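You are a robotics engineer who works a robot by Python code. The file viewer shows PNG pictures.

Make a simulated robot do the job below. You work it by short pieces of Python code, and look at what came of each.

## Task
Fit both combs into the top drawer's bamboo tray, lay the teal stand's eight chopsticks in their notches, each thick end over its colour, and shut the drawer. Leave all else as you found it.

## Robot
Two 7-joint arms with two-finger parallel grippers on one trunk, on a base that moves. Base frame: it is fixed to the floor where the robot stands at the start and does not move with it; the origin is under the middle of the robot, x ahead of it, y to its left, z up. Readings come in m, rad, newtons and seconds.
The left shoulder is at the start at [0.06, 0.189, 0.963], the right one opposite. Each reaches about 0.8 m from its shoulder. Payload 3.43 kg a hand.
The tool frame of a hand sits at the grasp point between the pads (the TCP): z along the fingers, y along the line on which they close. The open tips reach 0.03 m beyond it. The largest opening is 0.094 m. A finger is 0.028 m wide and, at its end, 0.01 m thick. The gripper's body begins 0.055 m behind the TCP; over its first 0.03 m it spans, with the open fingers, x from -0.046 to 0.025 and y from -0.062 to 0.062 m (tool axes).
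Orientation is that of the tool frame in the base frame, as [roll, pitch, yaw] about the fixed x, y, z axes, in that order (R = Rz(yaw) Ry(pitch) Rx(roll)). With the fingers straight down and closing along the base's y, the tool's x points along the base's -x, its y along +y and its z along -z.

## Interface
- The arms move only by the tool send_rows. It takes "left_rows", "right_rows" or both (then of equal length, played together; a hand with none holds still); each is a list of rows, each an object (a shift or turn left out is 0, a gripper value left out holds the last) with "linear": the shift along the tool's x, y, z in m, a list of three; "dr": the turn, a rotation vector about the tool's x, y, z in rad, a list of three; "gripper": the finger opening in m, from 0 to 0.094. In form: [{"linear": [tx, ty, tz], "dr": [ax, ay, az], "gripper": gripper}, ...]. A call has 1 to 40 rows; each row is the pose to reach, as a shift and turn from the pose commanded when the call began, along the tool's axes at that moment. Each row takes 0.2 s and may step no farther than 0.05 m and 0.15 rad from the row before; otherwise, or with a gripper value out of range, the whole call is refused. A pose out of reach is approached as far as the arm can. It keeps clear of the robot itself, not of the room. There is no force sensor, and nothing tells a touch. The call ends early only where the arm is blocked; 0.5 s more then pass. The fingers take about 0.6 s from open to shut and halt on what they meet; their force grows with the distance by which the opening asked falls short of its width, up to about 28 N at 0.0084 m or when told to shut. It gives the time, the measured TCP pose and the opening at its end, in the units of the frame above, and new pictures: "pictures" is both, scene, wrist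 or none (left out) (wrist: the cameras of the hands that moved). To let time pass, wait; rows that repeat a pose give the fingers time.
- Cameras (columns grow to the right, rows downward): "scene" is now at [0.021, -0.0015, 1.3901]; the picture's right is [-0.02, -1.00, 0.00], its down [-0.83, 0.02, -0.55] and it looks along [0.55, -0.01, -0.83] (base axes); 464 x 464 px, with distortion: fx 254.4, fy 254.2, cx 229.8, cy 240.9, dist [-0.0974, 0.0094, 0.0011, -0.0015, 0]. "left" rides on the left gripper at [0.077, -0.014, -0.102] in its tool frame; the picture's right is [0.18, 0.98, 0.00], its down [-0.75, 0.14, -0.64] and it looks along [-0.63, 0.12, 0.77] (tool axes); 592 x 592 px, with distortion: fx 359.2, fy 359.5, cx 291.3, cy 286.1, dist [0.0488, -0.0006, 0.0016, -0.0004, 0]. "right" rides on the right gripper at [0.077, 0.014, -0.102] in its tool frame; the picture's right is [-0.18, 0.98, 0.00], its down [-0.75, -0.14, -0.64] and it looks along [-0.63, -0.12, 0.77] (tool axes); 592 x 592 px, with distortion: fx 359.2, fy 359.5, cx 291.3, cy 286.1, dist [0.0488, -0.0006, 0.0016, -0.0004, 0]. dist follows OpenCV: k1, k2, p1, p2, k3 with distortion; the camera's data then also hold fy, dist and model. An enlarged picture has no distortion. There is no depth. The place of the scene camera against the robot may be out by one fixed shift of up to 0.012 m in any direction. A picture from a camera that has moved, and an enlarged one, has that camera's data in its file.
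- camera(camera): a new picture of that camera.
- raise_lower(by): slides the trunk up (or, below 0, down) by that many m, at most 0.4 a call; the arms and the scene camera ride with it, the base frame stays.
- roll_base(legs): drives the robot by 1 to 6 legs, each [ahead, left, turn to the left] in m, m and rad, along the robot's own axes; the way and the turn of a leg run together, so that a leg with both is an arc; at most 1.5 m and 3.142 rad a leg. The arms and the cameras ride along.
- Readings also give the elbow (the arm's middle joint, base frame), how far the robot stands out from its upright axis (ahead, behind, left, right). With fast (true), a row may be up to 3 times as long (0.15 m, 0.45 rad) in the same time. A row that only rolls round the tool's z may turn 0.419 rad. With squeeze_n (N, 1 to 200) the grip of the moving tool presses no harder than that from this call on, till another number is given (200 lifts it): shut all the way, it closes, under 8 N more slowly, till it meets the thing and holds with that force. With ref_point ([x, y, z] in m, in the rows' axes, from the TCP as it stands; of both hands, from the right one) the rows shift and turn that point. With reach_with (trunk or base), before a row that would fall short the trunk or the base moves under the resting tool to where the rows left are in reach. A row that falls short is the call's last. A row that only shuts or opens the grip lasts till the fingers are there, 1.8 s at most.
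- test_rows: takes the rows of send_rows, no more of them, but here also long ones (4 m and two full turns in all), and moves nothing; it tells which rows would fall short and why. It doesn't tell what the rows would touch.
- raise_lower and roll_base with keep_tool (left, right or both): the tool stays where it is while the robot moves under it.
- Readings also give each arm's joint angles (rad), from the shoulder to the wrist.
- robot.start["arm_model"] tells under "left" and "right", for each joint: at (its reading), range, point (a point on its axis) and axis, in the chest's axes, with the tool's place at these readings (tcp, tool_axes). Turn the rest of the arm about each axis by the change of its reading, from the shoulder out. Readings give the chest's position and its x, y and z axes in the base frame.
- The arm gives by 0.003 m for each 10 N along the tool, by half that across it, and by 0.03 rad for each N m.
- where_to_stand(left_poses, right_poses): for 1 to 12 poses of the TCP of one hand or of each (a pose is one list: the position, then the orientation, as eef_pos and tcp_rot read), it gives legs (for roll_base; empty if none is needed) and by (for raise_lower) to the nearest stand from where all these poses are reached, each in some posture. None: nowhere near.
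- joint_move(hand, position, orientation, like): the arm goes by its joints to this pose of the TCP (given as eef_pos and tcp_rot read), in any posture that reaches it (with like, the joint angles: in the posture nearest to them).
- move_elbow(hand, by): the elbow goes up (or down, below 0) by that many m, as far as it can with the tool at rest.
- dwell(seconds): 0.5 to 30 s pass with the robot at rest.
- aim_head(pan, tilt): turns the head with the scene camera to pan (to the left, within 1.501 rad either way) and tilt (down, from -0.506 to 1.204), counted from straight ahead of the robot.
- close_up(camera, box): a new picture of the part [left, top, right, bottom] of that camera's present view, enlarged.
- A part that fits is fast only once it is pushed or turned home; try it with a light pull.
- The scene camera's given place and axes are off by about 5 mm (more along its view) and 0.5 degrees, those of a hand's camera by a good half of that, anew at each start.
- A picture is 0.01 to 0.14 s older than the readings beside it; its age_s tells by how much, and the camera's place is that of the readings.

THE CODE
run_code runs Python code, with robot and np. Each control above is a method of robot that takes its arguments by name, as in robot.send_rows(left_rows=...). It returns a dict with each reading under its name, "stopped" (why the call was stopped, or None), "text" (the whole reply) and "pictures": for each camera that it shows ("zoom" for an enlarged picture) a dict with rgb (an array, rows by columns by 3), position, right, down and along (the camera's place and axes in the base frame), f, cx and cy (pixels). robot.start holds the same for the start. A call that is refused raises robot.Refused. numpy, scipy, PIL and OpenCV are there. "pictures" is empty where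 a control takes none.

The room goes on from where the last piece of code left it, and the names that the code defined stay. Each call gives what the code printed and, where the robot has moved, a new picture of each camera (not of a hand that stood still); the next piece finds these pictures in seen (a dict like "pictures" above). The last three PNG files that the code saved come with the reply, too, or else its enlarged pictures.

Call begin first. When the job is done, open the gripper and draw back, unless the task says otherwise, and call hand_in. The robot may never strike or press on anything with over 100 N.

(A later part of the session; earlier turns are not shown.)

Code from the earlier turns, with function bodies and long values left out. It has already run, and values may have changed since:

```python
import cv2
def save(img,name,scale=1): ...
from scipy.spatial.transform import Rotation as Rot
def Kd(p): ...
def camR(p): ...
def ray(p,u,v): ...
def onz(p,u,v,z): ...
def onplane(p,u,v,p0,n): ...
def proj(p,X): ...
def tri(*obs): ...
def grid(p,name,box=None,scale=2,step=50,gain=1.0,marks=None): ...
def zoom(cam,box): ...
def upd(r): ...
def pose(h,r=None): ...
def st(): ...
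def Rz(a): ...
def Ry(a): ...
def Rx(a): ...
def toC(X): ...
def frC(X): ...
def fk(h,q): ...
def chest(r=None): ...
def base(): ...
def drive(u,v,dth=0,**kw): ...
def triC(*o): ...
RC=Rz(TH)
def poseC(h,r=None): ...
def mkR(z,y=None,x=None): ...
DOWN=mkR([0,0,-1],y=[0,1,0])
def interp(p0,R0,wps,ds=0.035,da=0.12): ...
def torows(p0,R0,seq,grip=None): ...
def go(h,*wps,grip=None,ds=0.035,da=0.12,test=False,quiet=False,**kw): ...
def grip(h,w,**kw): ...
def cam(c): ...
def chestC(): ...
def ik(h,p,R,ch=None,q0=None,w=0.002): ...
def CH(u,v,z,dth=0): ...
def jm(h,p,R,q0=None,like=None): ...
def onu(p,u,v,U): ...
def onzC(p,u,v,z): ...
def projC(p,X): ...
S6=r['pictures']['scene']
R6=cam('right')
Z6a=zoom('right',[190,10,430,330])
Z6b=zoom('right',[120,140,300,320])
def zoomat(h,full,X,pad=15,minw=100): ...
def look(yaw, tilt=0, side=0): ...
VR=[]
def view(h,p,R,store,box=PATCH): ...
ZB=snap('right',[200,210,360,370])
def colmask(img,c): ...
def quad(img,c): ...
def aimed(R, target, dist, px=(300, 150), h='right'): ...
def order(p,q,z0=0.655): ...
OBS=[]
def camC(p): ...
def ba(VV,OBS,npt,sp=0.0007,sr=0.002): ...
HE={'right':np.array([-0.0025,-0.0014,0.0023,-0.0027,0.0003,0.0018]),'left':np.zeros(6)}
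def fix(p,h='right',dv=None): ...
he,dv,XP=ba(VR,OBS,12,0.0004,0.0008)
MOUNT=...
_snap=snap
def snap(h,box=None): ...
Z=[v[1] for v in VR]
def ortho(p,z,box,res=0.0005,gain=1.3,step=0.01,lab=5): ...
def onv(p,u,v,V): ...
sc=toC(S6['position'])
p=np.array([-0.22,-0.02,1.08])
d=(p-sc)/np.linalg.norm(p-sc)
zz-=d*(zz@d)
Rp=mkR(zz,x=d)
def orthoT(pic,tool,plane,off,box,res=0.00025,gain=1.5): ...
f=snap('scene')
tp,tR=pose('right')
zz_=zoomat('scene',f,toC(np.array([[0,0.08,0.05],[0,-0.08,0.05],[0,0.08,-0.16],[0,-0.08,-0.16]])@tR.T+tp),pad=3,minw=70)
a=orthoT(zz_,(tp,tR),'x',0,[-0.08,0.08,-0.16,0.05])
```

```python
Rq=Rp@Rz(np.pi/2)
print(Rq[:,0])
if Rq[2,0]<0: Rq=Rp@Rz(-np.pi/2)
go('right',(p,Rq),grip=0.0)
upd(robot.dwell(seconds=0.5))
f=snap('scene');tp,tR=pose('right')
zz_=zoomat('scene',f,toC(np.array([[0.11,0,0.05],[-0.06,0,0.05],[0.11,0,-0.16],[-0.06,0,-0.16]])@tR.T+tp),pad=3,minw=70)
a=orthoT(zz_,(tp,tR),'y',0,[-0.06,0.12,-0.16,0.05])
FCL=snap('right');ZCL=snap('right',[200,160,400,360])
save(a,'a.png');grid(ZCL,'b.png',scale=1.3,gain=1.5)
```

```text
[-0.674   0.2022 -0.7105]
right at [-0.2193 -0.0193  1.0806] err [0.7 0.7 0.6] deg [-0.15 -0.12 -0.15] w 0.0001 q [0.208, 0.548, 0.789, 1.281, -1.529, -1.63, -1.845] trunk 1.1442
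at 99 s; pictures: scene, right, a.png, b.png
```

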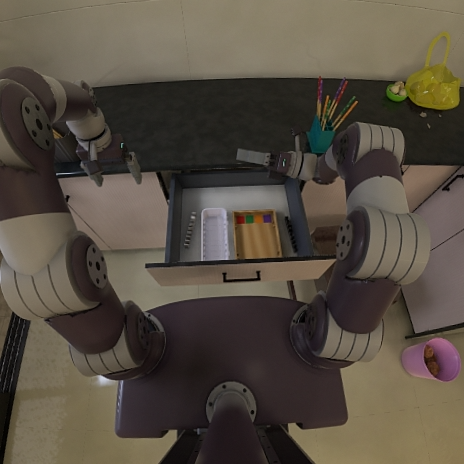

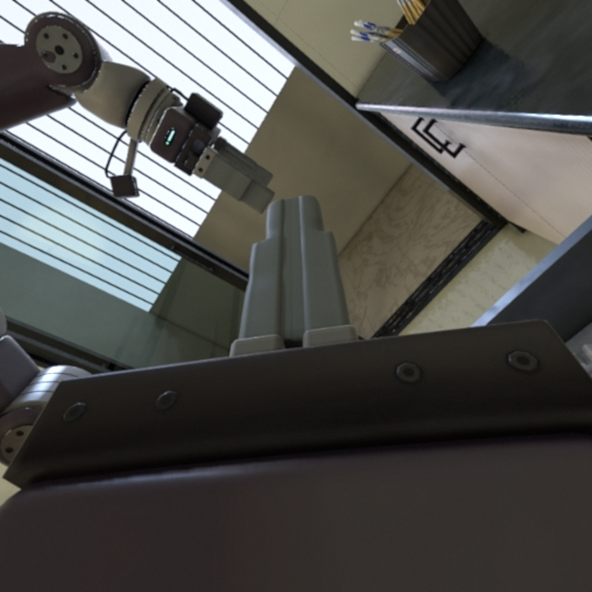

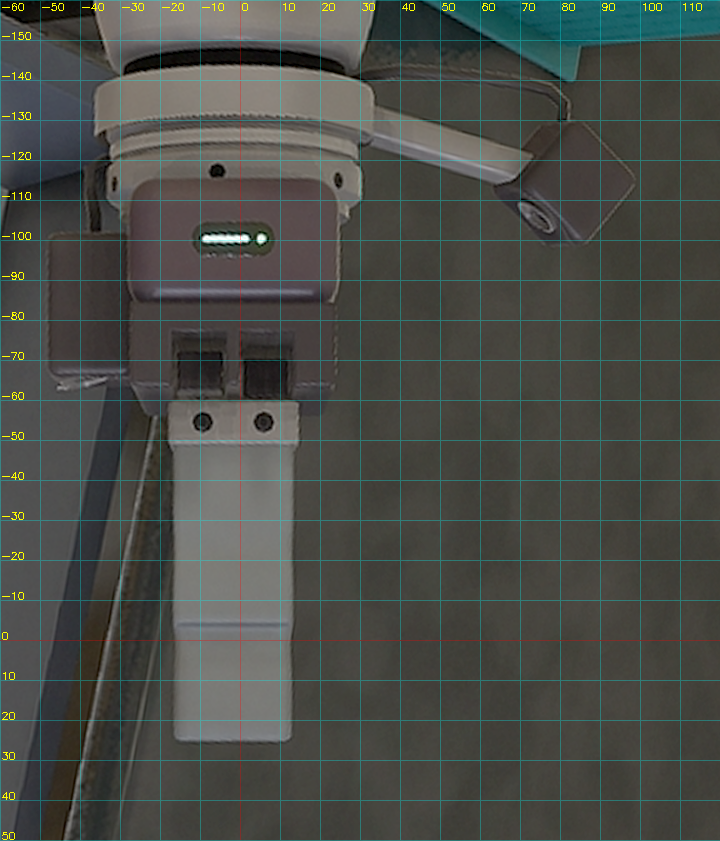

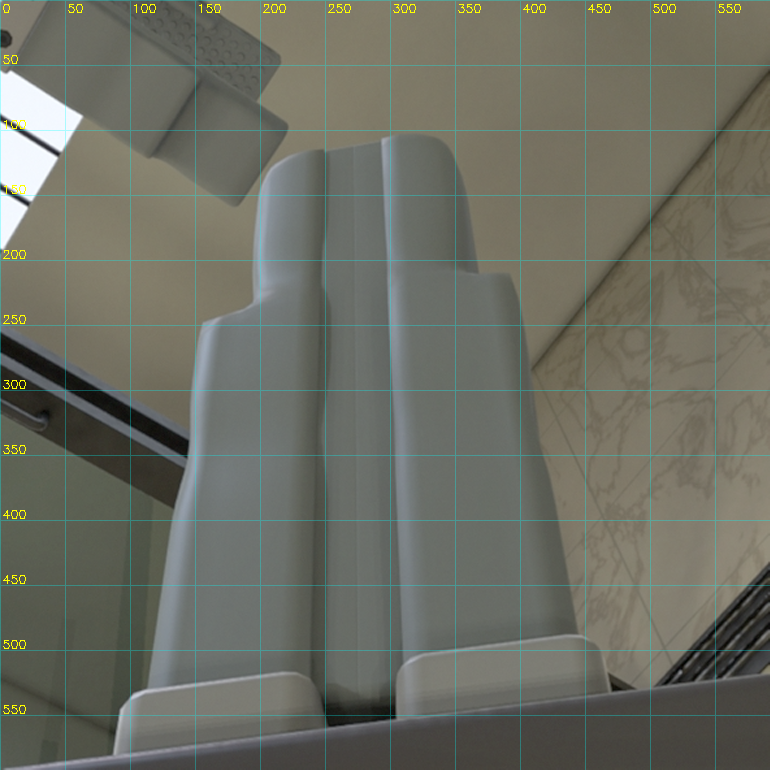

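```python
def toolfrom(p):
    # tool pose (C frame) implied by a hand picture's reported camera pose
    c,R=p['raw'];mp,mR=MOUNT[p['hand']];tR=R@mR.T;return toC(c-tR@mp),RC.T@tR
def toolW(p):
    a,b=toolfrom(p);return frC(a),RC@b
tp,tR=toolW(ZCL)
print('tip edge predicted',proj(ZCL,np.array([[0.014,0,0.03],[0.014,0,0.029],[0.014,0.001,0.03]])@tR.T+tp))
X=onplane(ZCL,272,113,tp+tR@[0.014,0,0],tR[:,0]);print('tip seen',tR.T@(X-tp))
for u,v in [(274,552)]:
    X=onplane(ZCL,u,v,tp+tR@[0.014,0,0],tR[:,0]);print('mid',tR.T@(X-tp))
jm('right',[-0.26,-0.10,1.0],DOWN,q0=[0,0.6,0.3,1.5,0,0.7,0])
r=drive(-0.685,0.056);upd(robot.raise_lower(by=-0.06));upd(robot.dwell(seconds=1));print(chestC()[0],poseC('right')[0],poseC('left')[0])
go('right',([-0.19,-0.243,0.90],DOWN),([-0.19,-0.243,0.80],DOWN),grip=0.094)
upd(robot.dwell(seconds=0.5))
FB=snap('right');ZB2=zoomat('right',FB,[[-0.14,-0.19,0.65],[-0.19,-0.25,0.65]],pad=10)
save(np.hstack([ortho(FB,0.66,[-0.27,-0.10,-0.27,-0.15],res=0.0002,gain=1.8),ortho(ZB2,0.6365,[-0.27,-0.10,-0.27,-0.15],res=0.0002,gain=1.8)]),'a.png')
```

```text
tip edge predicted [[268.0343 111.8997]
 [268.0354 115.4013]
 [275.5265 110.5892]]
tip seen [0.014  0.0005 0.0295]
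mid [ 0.014   0.0005 -0.0448]
ik [-0.09  0.44  0.29  1.67 -0.    0.74  0.08] 0.0001 0.22
right at [-0.2602 -0.1001  0.9997] deg [-0.03 -0.29  0.02] [-0.086, 0.391, 0.386, 1.618, 0.0, 0.74, 0.082] trunk 1.1442
base C [-0.6824  0.0573  0.    ] -0.06709663574090559
[-0.6825  0.0557  1.0852] [-0.2171 -0.0999  0.9402] [-0.2237  0.3187  1.0292]
right at [-0.1916 -0.2453  0.7993] err [-1.6 -2.3 -0.7] deg [-0.26  0.06  0.08] w 0.0938 q [0.248, 0.784, 0.449, 1.358, -0.005, 0.55, -0.248] trunk 1.0852
at 108 s; pictures: scene, right, left, a.png
```

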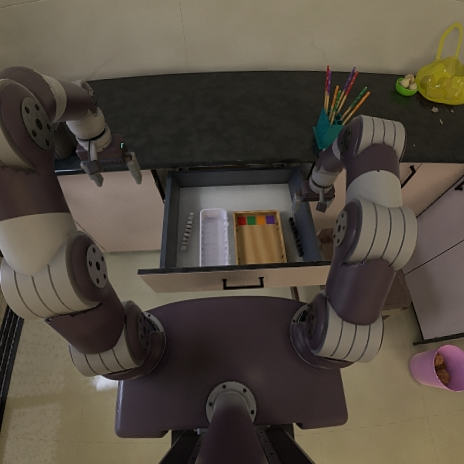

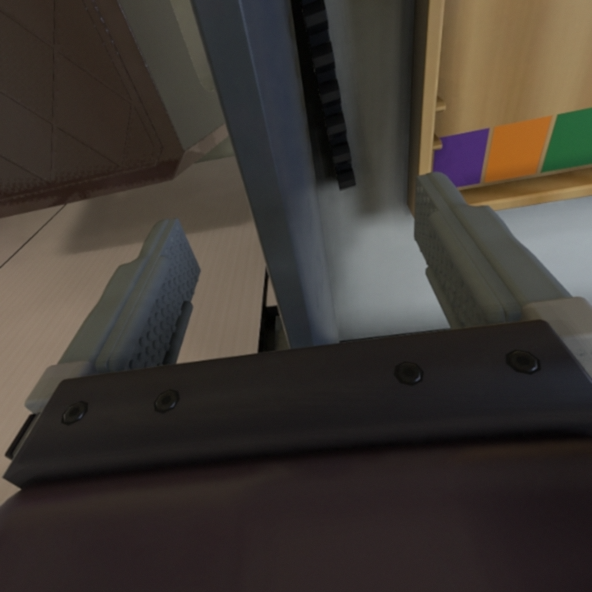

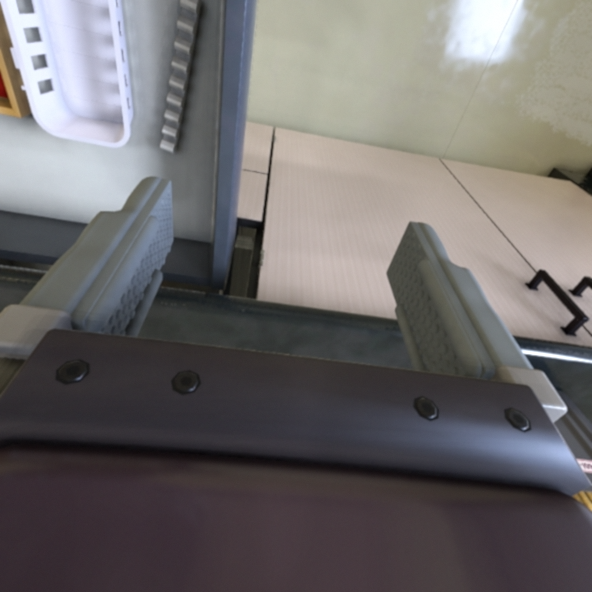

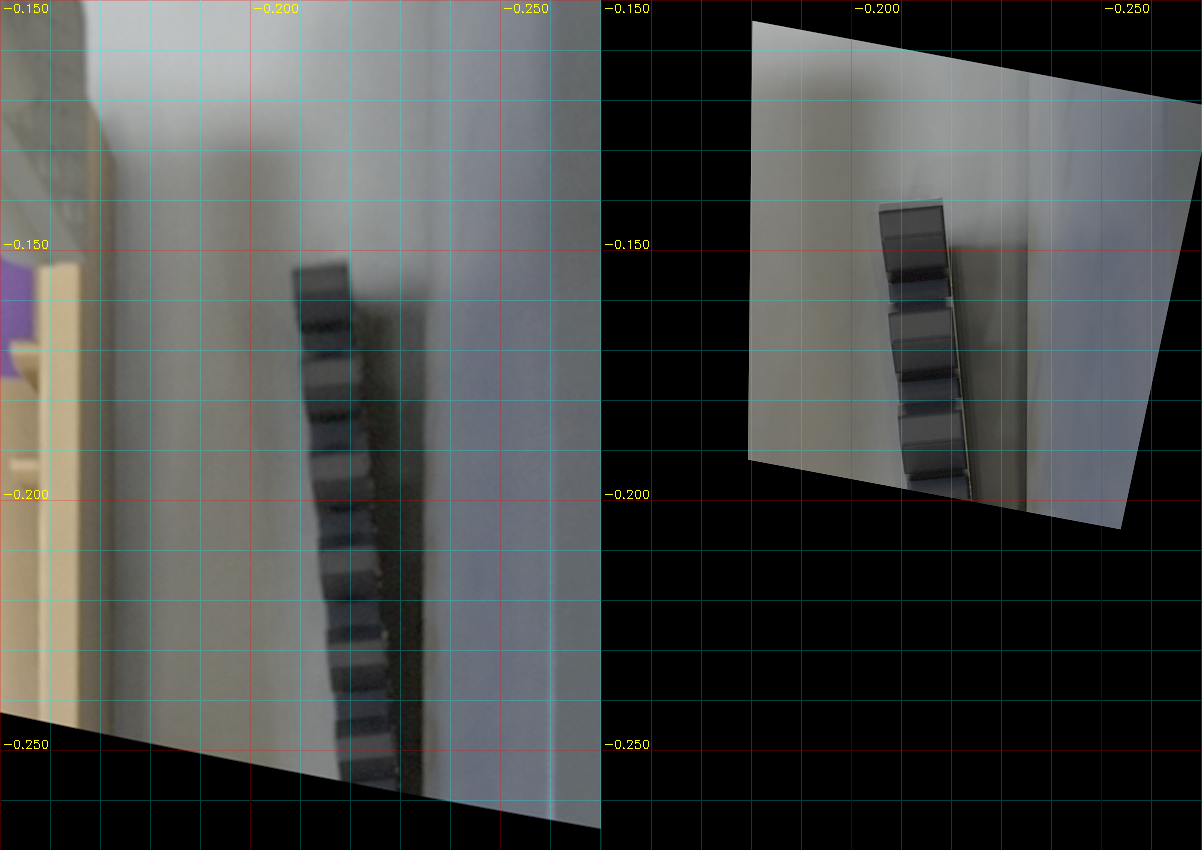

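```python
CMD={}
def meas(h):
    f=snap(h);p1,R1=toolfrom(f);p2,R2=poseC(h)
    return 0.75*p1+0.25*p2,R1@Rot.from_rotvec(0.25*Rot.from_matrix(R1.T@R2).as_rotvec()).as_matrix(),f
def sync(h):
    p,R,f=meas(h)
    if h in CMD: d=(p-CMD[h][0])*1000;a=np.degrees(Rot.from_matrix(R@CMD[h][1].T).as_rotvec())
    else: d=a=np.zeros(3)
    CMD[h]=(p,R);return np.round(d,1),np.round(a,2)
def mv(h,*wps,grip=None,ds=0.035,da=0.12,quiet=False,**kw):
    if h not in CMD: sync(h)
    p0,R0=CMD[h];seq=interp(p0,R0,wps,ds,da)
    while seq:
        m=0
        while m<min(40,len(seq)) and Rot.from_matrix(R0.T@seq[m][1]).magnitude()<2.6: m+=1
        r=upd(robot.send_rows(**{h+'_rows':torows(p0,R0,seq[:m],grip)},**kw))
        p0,R0=seq[m-1];seq=seq[m:];CMD[h]=(p0,R0)
        pm,Rm=poseC(h)
        if r.get('stopped') or np.linalg.norm(pm-p0)>0.012:
            CMD.pop(h);print(r['text'][:600]);raise RuntimeError('short %s vs %s'%(pm,p0))
    if not quiet:
        pm,Rm,f=meas(h)
        print(h,'at',pm,'err',np.round((pm-p0)*1000,1),'deg',np.round(np.degrees(Rot.from_matrix(Rm@R0.T).as_rotvec()),2),'w',r[h+'_gripper_width'],'q',np.round(r[h+'_joint angles'],2),'trunk',r['chest position'][2])
    return r
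def fine(h,p,R,n=2):
    for i in range(n):
        d,a=sync(h)
        if i>0 and np.abs(d).max()<0.6 and np.abs(a).max()<0.2: break
        mv(h,(p,R),quiet=True)
    pm,Rm,f=meas(h);print('fine err',np.round((pm-p)*1000,1),np.round(np.degrees(Rot.from_matrix(Rm@R.T).as_rotvec()),2));return f
Rg=Rz(np.radians(1.0))@Rx(np.radians(-14))@DOWN;print(Rg)
w=0.020
A=np.array([-0.162,-0.2236,0.648])
pg=A+Rg[:,1]*w/2-Rg[:,2]*0.03;print(pg)
mv('right',(pg+[0,0.02,0.11],Rg),grip=w)
mv('right',(pg+[0,0.004,0.05],Rg),ds=0.02)
mv('right',(pg+[0,0,0.022],Rg),ds=0.01)
f=fine('right',pg+[0,0,0.022],Rg)
z=snap('right',[200,110,400,310]);grid(z,'a.png',scale=1.6,gain=1.7)
```

```text
[[-0.9998 -0.0169  0.0042]
 [-0.0175  0.9701 -0.2419]
 [ 0.     -0.2419 -0.9703]]
[-0.1623 -0.2066  0.6747]
right at [-0.1622 -0.1833  0.7853] err [0.1 3.4 0.6] deg [ 0.38 -0.29 -0.26] w 0.0203 q [ 0.    0.86  0.46  1.25 -0.42  0.61  0.34] trunk 1.085
right at [-0.1597 -0.202   0.7254] err [2.6 0.6 0.7] deg [ 0.48  0.05 -0.3 ] w 0.0203 q [ 0.04  1.04  0.46  1.12 -0.46  0.56  0.34] trunk 1.085
right at [-0.1607 -0.2045  0.698 ] err [1.6 2.1 1.3] deg [ 0.38  0.17 -0.29] w 0.0203 q [ 0.04  1.12  0.45  1.06 -0.48  0.54  0.35] trunk 1.085
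fine err [-0.3 -0.5  0.5] [-0.09 -0.33 -0.22]
at 113 s; pictures: scene, right, a.png
```

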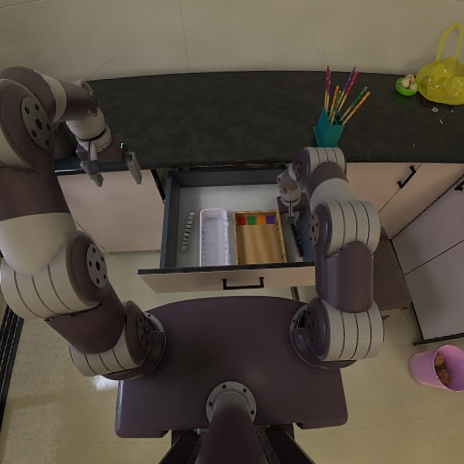

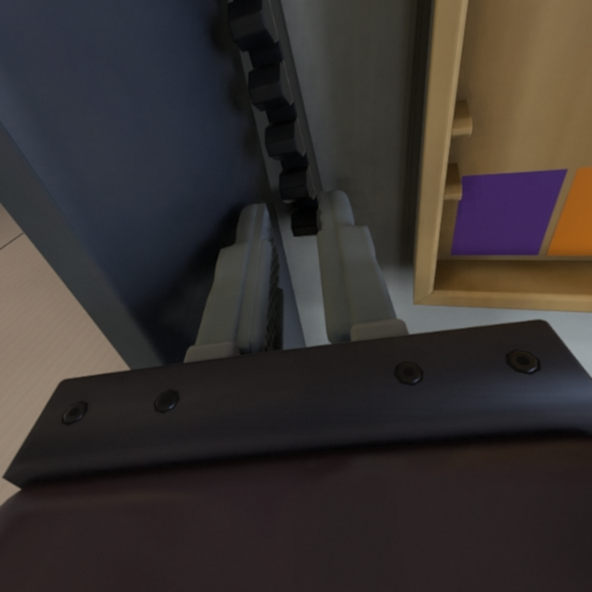

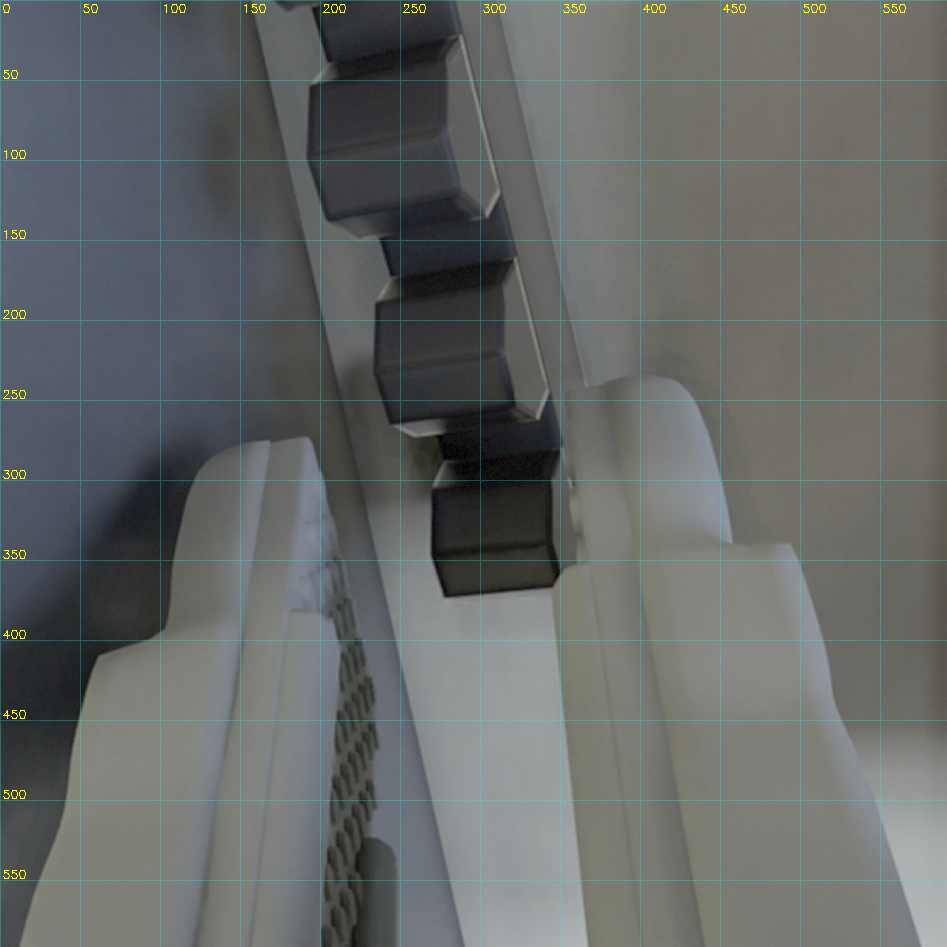

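```python
print('ridge1 outer',onzC(z,270,346,0.66),'inner',onzC(z,345,338,0.66))
print('ridge2 outer',onzC(z,236,230,0.66),'inner',onzC(z,315,219,0.66))
print('ridge1 inner tri',triC((z,345,338),(ZB,497,270)),triC((z,270,346),(ZB,505,292)))
print('wall line',onzC(z,200,195,0.6365),onzC(z,275,520,0.6365))
tp,tR=toolW(z)
X=onplane(z,193,273,tp+tR@[0.014,0,0],tR[:,0]);print('outer pad tip',toC(X),tR.T@(X-tp))
mv('right',(pg+[0,0,0.010],Rg),ds=0.003)
z2=snap('right',[200,110,400,310]);grid(z2,'a.png',scale=1.6,gain=1.7)
```

```text
ridge1 outer [-0.1579 -0.2198  0.66  ] inner [-0.159  -0.2082  0.66  ]
ridge2 outer [-0.1767 -0.2213  0.66  ] inner [-0.1777 -0.2099  0.66  ]
ridge1 inner tri (array([-0.1576, -0.2092,  0.6591]), array([0.0009, 0.0009])) (array([-0.1557, -0.2212,  0.6573]), array([0.0005, 0.0005]))
wall line [-0.1716 -0.2349  0.6365] [-0.1018 -0.2348  0.6365]
outer pad tip [-0.1762 -0.2245  0.6707] [ 0.014  -0.0101  0.0296]
right at [-0.1635 -0.2072  0.6854] err [-1.2 -0.6  0.7] deg [-0.08 -0.2  -0.25] w 0.0203 q [ 0.05  1.14  0.47  1.04 -0.51  0.52  0.39] trunk 1.085
at 114 s; pictures: scene, right, a.png
```

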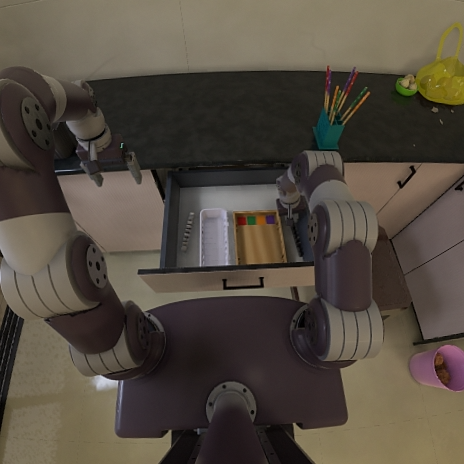

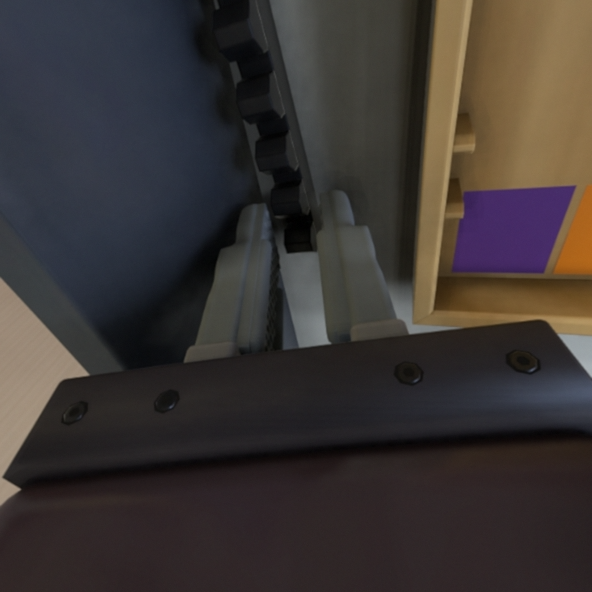

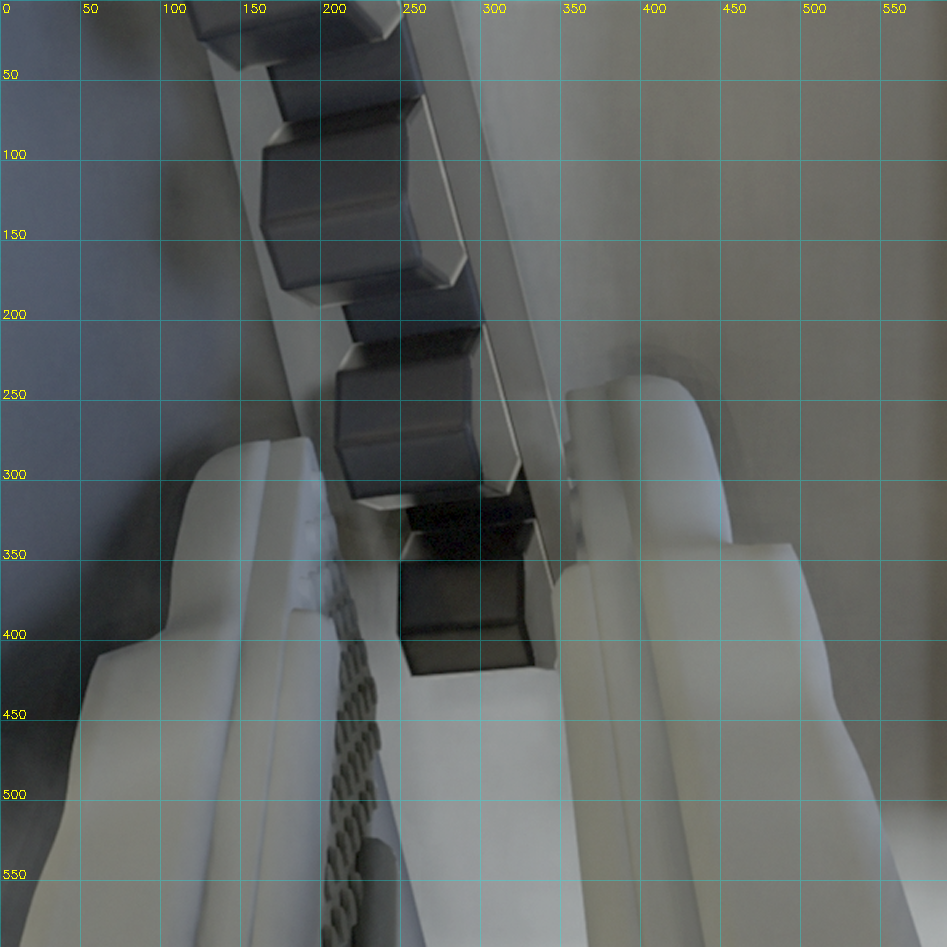

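```python
mv('right',(pg+[0,0.0004,-0.0012],Rg),ds=0.003)
z2=snap('right',[150,60,450,360])
grip('right',0,squeeze_n=12)
z3=snap('right',[150,60,450,360])
save(np.hstack([grid(z2,None,scale=1.2,gain=1.7),grid(z3,None,scale=1.2,gain=1.7)]),'a.png');print(meas('right')[0])
```

```text
right at [-0.1623 -0.2079  0.6741] err [ 0.  -1.7  0.6] deg [-0.11 -0.31 -0.26] w 0.0203 q [ 0.05  1.19  0.46  1.01 -0.52  0.52  0.39] trunk 1.085
width 0.0119
[-0.1626 -0.2077  0.6743]
at 116 s; pictures: scene, right, a.png
```

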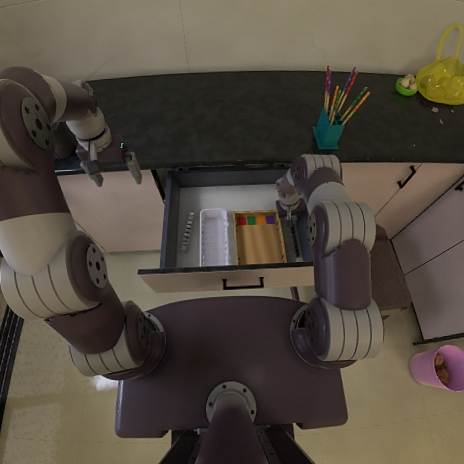

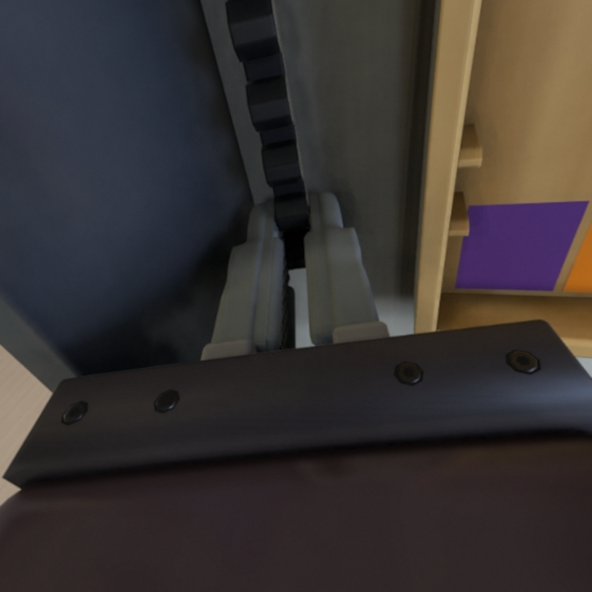

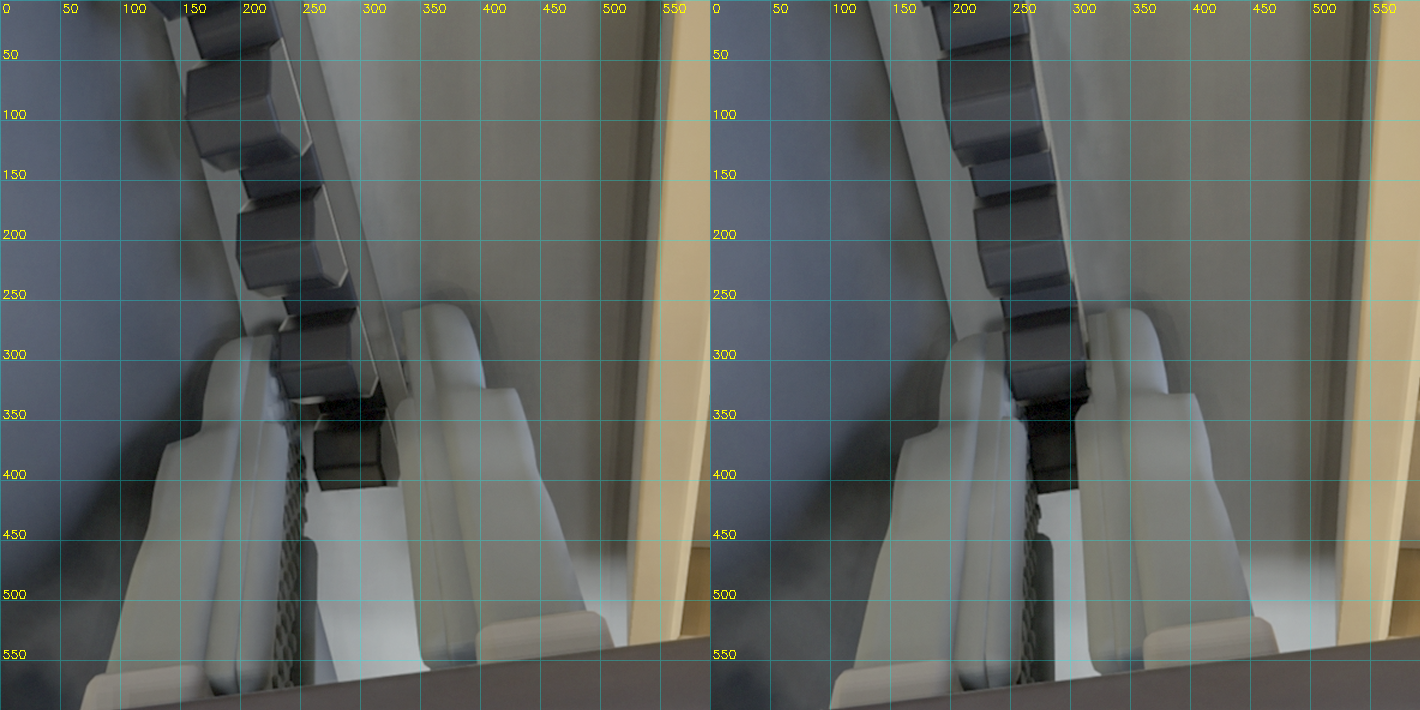

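```python
grip('right',0,squeeze_n=22)
mv('right',(pg+[0,0.005,0.015],Rg),ds=0.004,quiet=True)
mv('right',(pg+[0,0.02,0.06],Rg),ds=0.012)
z4=snap('right',[150,0,450,300])
mv('right',([-0.17,-0.076,0.735],DOWN),ds=0.02)
z5=snap('right',[150,0,450,300])
save(np.hstack([grid(z4,None,scale=1.2,gain=1.7),grid(z5,None,scale=1.2,gain=1.7)]),'a.png')
zoom('scene',[215,175,325,285]);
```

```text
width 0.0119
right at [-0.1636 -0.1875  0.7353] err [-1.3 -0.9  0.6] deg [-0.12 -0.13 -0.3 ] w 0.0118 q [ 0.    0.99  0.48  1.15 -0.48  0.56  0.39] trunk 1.085
right at [-0.1695 -0.0764  0.735 ] err [ 0.5 -0.4  0. ] deg [-0.03 -0.24  0.02] w 0.0 q [-0.13  0.98  0.46  1.2  -0.    0.5   0.13] trunk 1.085
at 121 s; pictures: scene, right, a.png
```

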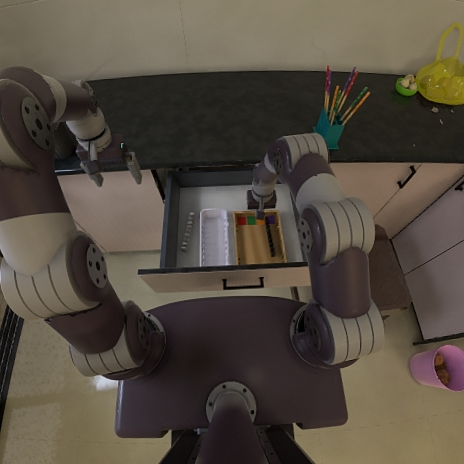

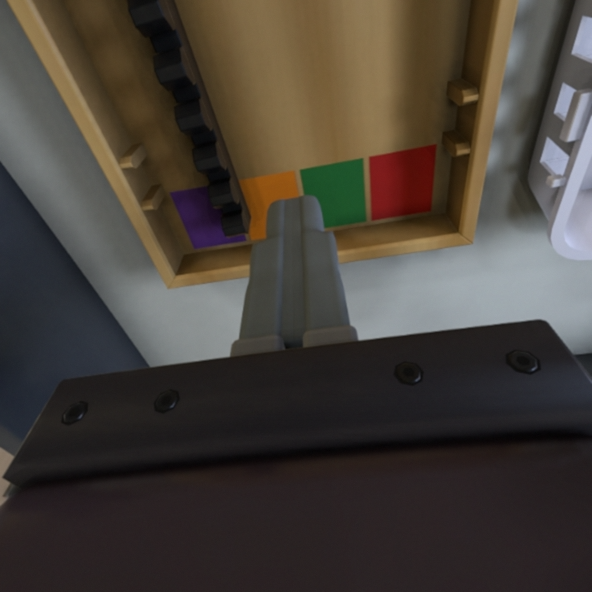

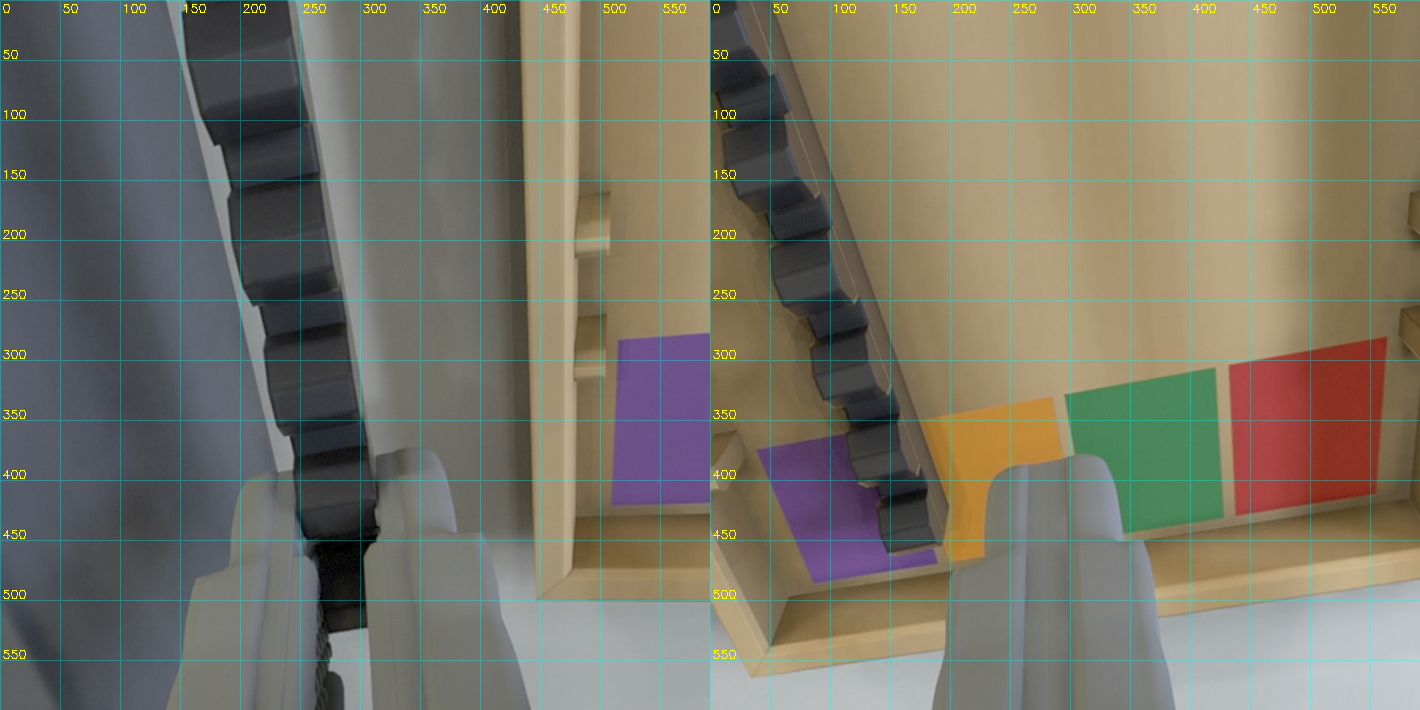

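```python
mv('right',([-0.20,-0.13,0.82],DOWN),([-0.255,-0.13,0.84],look(0,10)),grip=0.05)
FA=snap('right')
mv('right',([-0.235,-0.03,0.85],look(-90,0)),grip=0.094)
FB2=snap('right')
ZA=zoomat('right',FB2,[[-0.14,-0.12,0.65],[-0.33,-0.12,0.65]],pad=10)
save(np.hstack([ortho(FA,0.665,[-0.39,-0.10,-0.18,0.03],res=0.0003,gain=1.6),ortho(FB2,0.665,[-0.39,-0.10,-0.18,0.03],res=0.0003,gain=1.6)]),'a.png')
grid(ZA,'b.png',scale=1.7,gain=1.7)
```

```text
right at [-0.2551 -0.1314  0.8428] err [-0.1 -1.4  2.8] deg [ 0.11 -0.42 -0.29] w 0.0502 q [-0.    0.56  0.51  1.57  0.    0.67  0.  ] trunk 1.085
right at [-0.2352 -0.0301  0.8495] err [-0.2 -0.1 -0.5] deg [ 0.   -0.34 -0.  ] w 0.094 q [-0.26  0.53  0.51  1.59 -0.    0.51  1.83] trunk 1.085
at 127 s; pictures: scene, right, a.png, b.png
```

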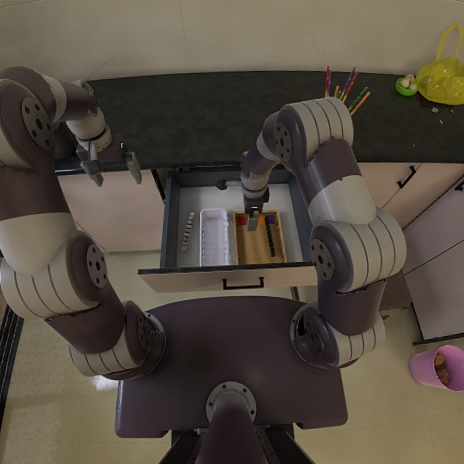

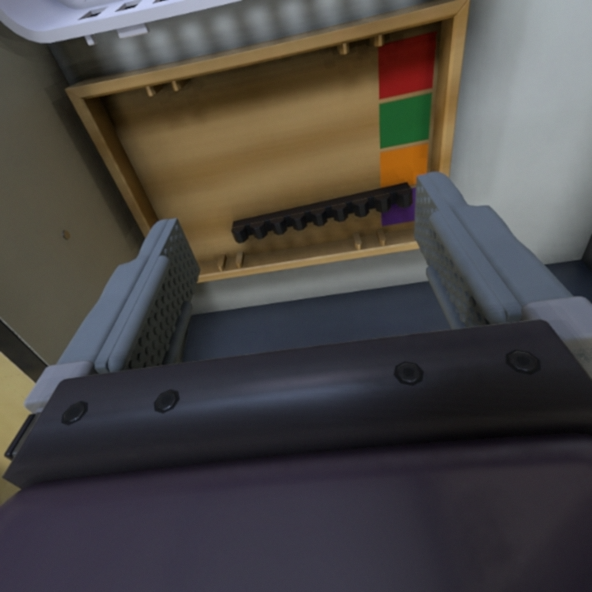

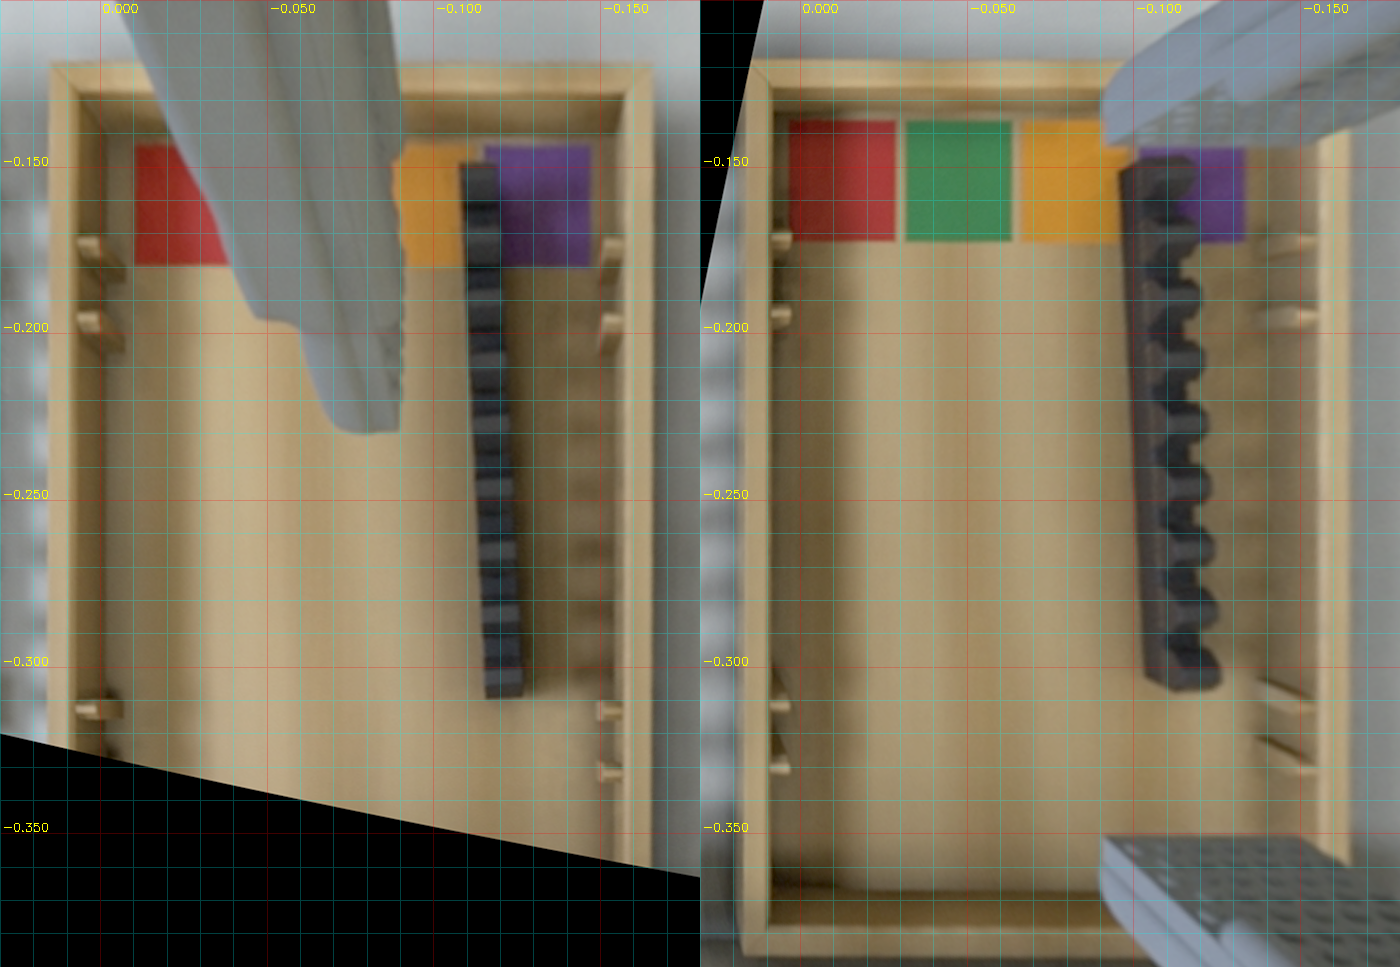

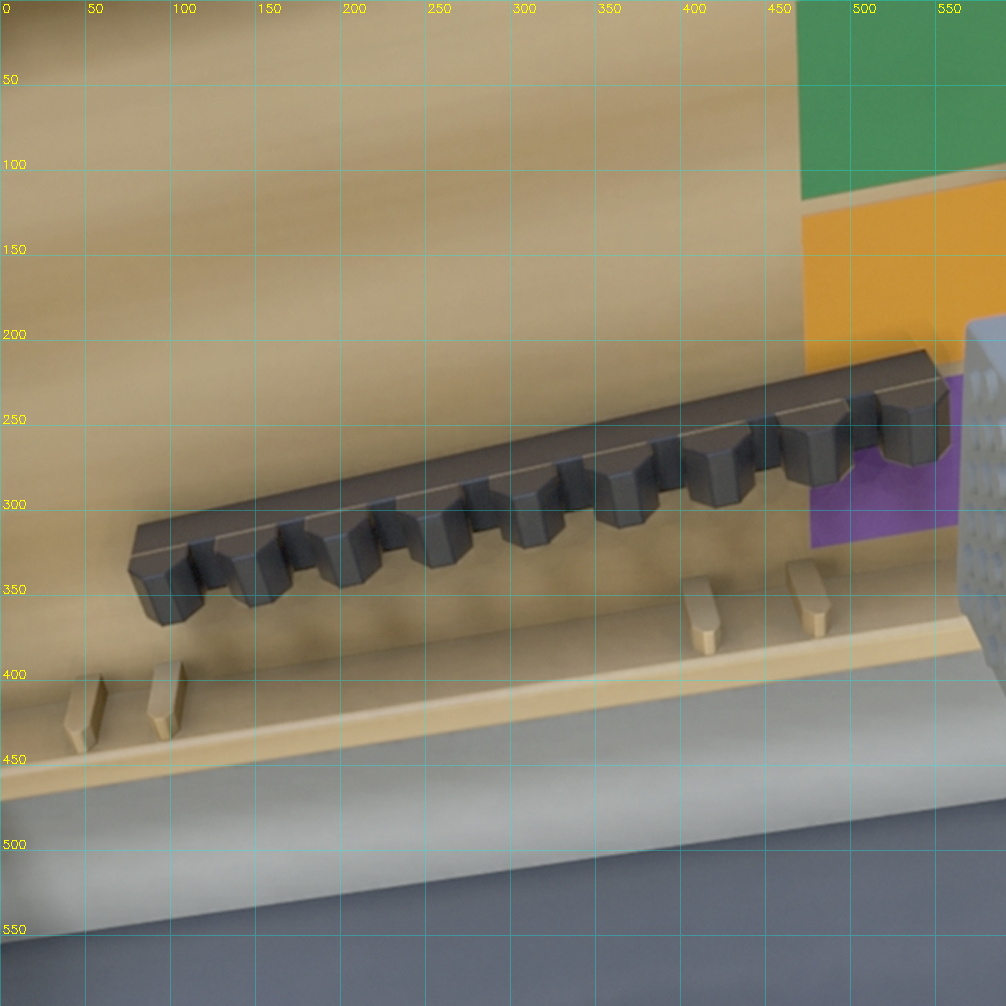

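```python
def orthoV(p,V,box,res=0.0002,gain=1.5,axis='v'):
    a0,a1,z0,z1=box;A=np.arange(a0,a1,res);Zs=np.arange(z1,z0,-res);ZZ,AA=np.meshgrid(Zs,A,indexing='ij')
    X=np.stack([AA,AA*0+V,ZZ],-1) if axis=='v' else np.stack([AA*0+V,AA,ZZ],-1)
    uv=projC(p,X.reshape(-1,3)).reshape(len(Zs),len(A),2).astype(np.float32)
    im=cv2.remap(p['rgb'],uv[...,0],uv[...,1],cv2.INTER_CUBIC);im=(255*(im/255.)**(1/gain)).astype(np.uint8);ov=im.copy()
    for k in range(int(np.ceil(a0*100)),int(np.floor(a1*100))+1):
        x=int(round((k/100-a0)/res));cv2.line(ov,(x,0),(x,len(Zs)),(0,255,255),1)
    for k in range(int(np.ceil(z0*100)),int(z1*100)+1):
        y=int(round((z1-k/100)/res));cv2.line(ov,(0,y),(len(A),y),(0,255,255),1)
    im=cv2.addWeighted(ov,0.3,im,0.7,0)
    for k in range(int(np.ceil(a0*100)),int(np.floor(a1*100))+1): cv2.putText(im,str(k*10),(int(round((k/100-a0)/res))+1,10),0,0.35,(255,255,0),1)
    for k in range(int(np.ceil(z0*100)),int(z1*100)+1): cv2.putText(im,str(k*10),(1,int(round((z1-k/100)/res))-1),0,0.35,(255,255,0),1)
    return im
ZRn=zoomat('right',FB2,[[-0.30,-0.155,0.65],[-0.345,-0.155,0.65]],pad=10);ZRf=zoomat('right',FB2,[[-0.16,-0.155,0.65],[-0.205,-0.155,0.65]],pad=10)
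mv('right',([-0.25,-0.08,0.85],look(0,0)),([-0.25,-0.10,0.84],look(90,0)))
FC=snap('right')
ZLn=zoomat('right',FC,[[-0.30,0.0,0.65],[-0.345,0.0,0.65]],pad=10);ZLf=zoomat('right',FC,[[-0.16,0.0,0.65],[-0.205,0,0.65]],pad=10)
print('R rib base',onzC(ZA,52,397,0.6414),onzC(ZA,408,339,0.6414))
save(np.vstack([np.hstack([orthoV(ZRn,-0.150,[-0.35,-0.29,0.635,0.675],res=0.0001),orthoV(ZRf,-0.150,[-0.21,-0.15,0.635,0.675],res=0.0001)]),np.hstack([orthoV(ZLn,-0.001,[-0.35,-0.29,0.635,0.675],res=0.0001),orthoV(ZLf,-0.001,[-0.21,-0.15,0.635,0.675],res=0.0001)])]),'a.png')
```

```text
right at [-0.2504 -0.1016  0.8403] err [-0.4 -1.6  0.3] deg [-0.   -0.25 -0.08] w 0.094 q [-0.09  0.48  0.56  1.67  0.    0.43 -1.48] trunk 1.085
R rib base [-0.3314 -0.1511  0.6414] [-0.1937 -0.1512  0.6414]
at 133 s; pictures: scene, right, a.png
```

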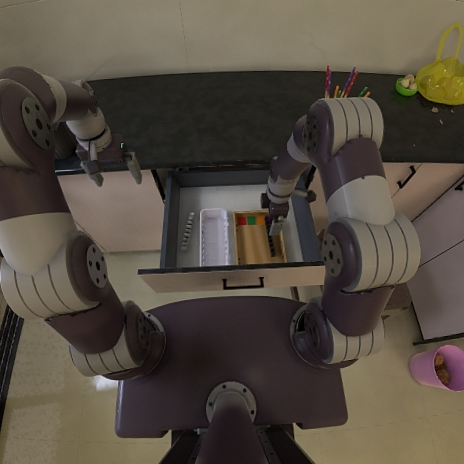

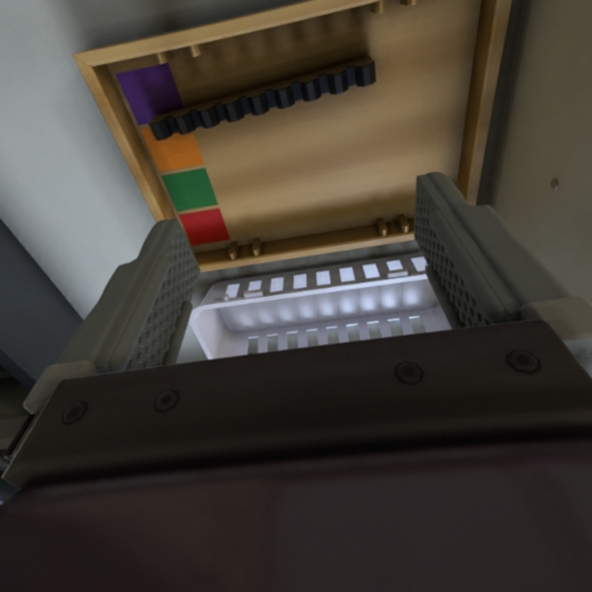

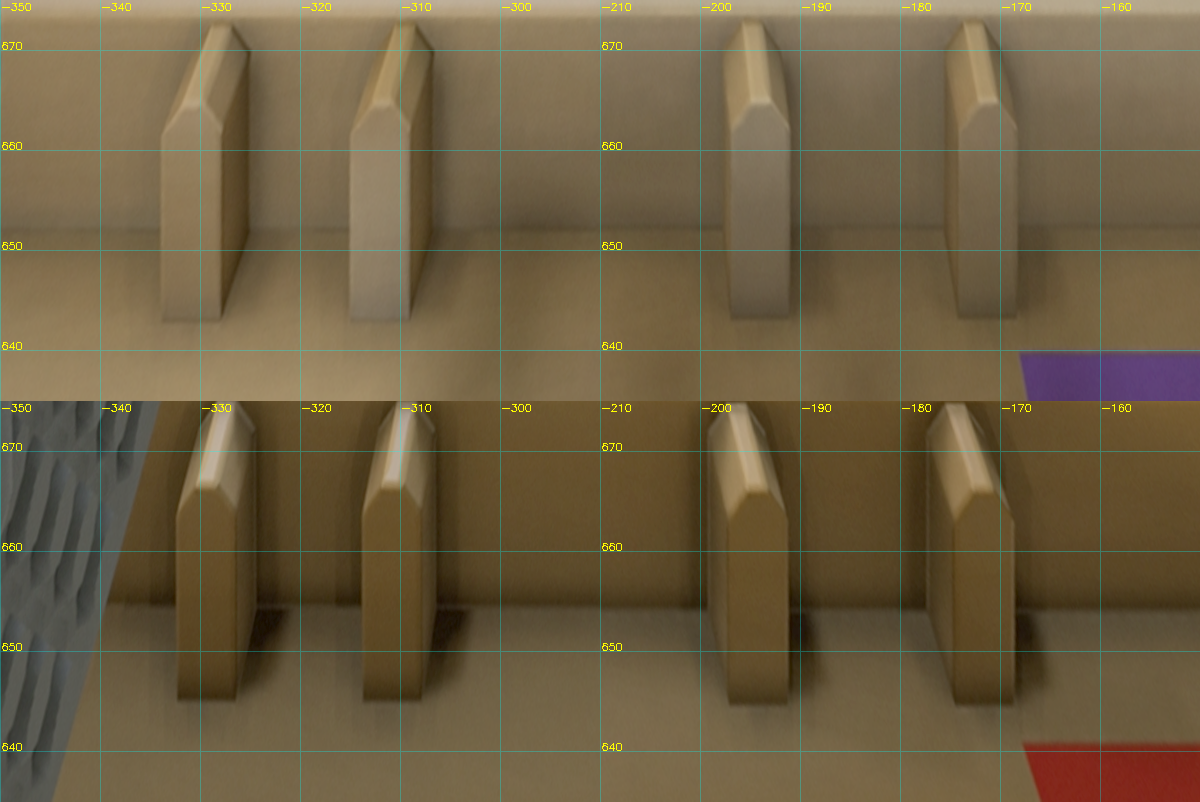

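```python
print('bottom corners',onzC(ZA,81,309,0.6414),onzC(ZA,543,206,0.6414))
print('from FC',onzC(FC,374,60,0.6414))
Rg=look(2.8);pg=np.array([-0.2293,-0.1174,0.676])
mv('right',(pg+[0,0,0.10],Rg),grip=0.028)
mv('right',(pg+[0,0,0.03],Rg),ds=0.02,quiet=True)
f=fine('right',pg+[0,0,0.03],Rg)
z=snap('right',[150,0,450,300])
save(np.hstack([ortho(z,0.665,[-0.32,-0.17,-0.16,-0.08],res=0.0002,gain=1.6),cv2.resize(grid(z,None,scale=1,gain=1.7),(750,750))]),'a.png')
```

```text
bottom corners [-0.3093 -0.1159  0.6414] [-0.1452 -0.1075  0.6414]
from FC [-0.3107 -0.1246  0.6414]
right at [-0.2288 -0.1184  0.7768] err [ 0.5 -1.   0.8] deg [-0.19  0.   -0.15] w 0.028 q [-0.04  0.69  0.58  1.5  -0.    0.37  0.  ] trunk 1.085
fine err [ 0.2 -0.5  0.1] [-0.15  0.   -0.06]
at 138 s; pictures: scene, right, a.png
```

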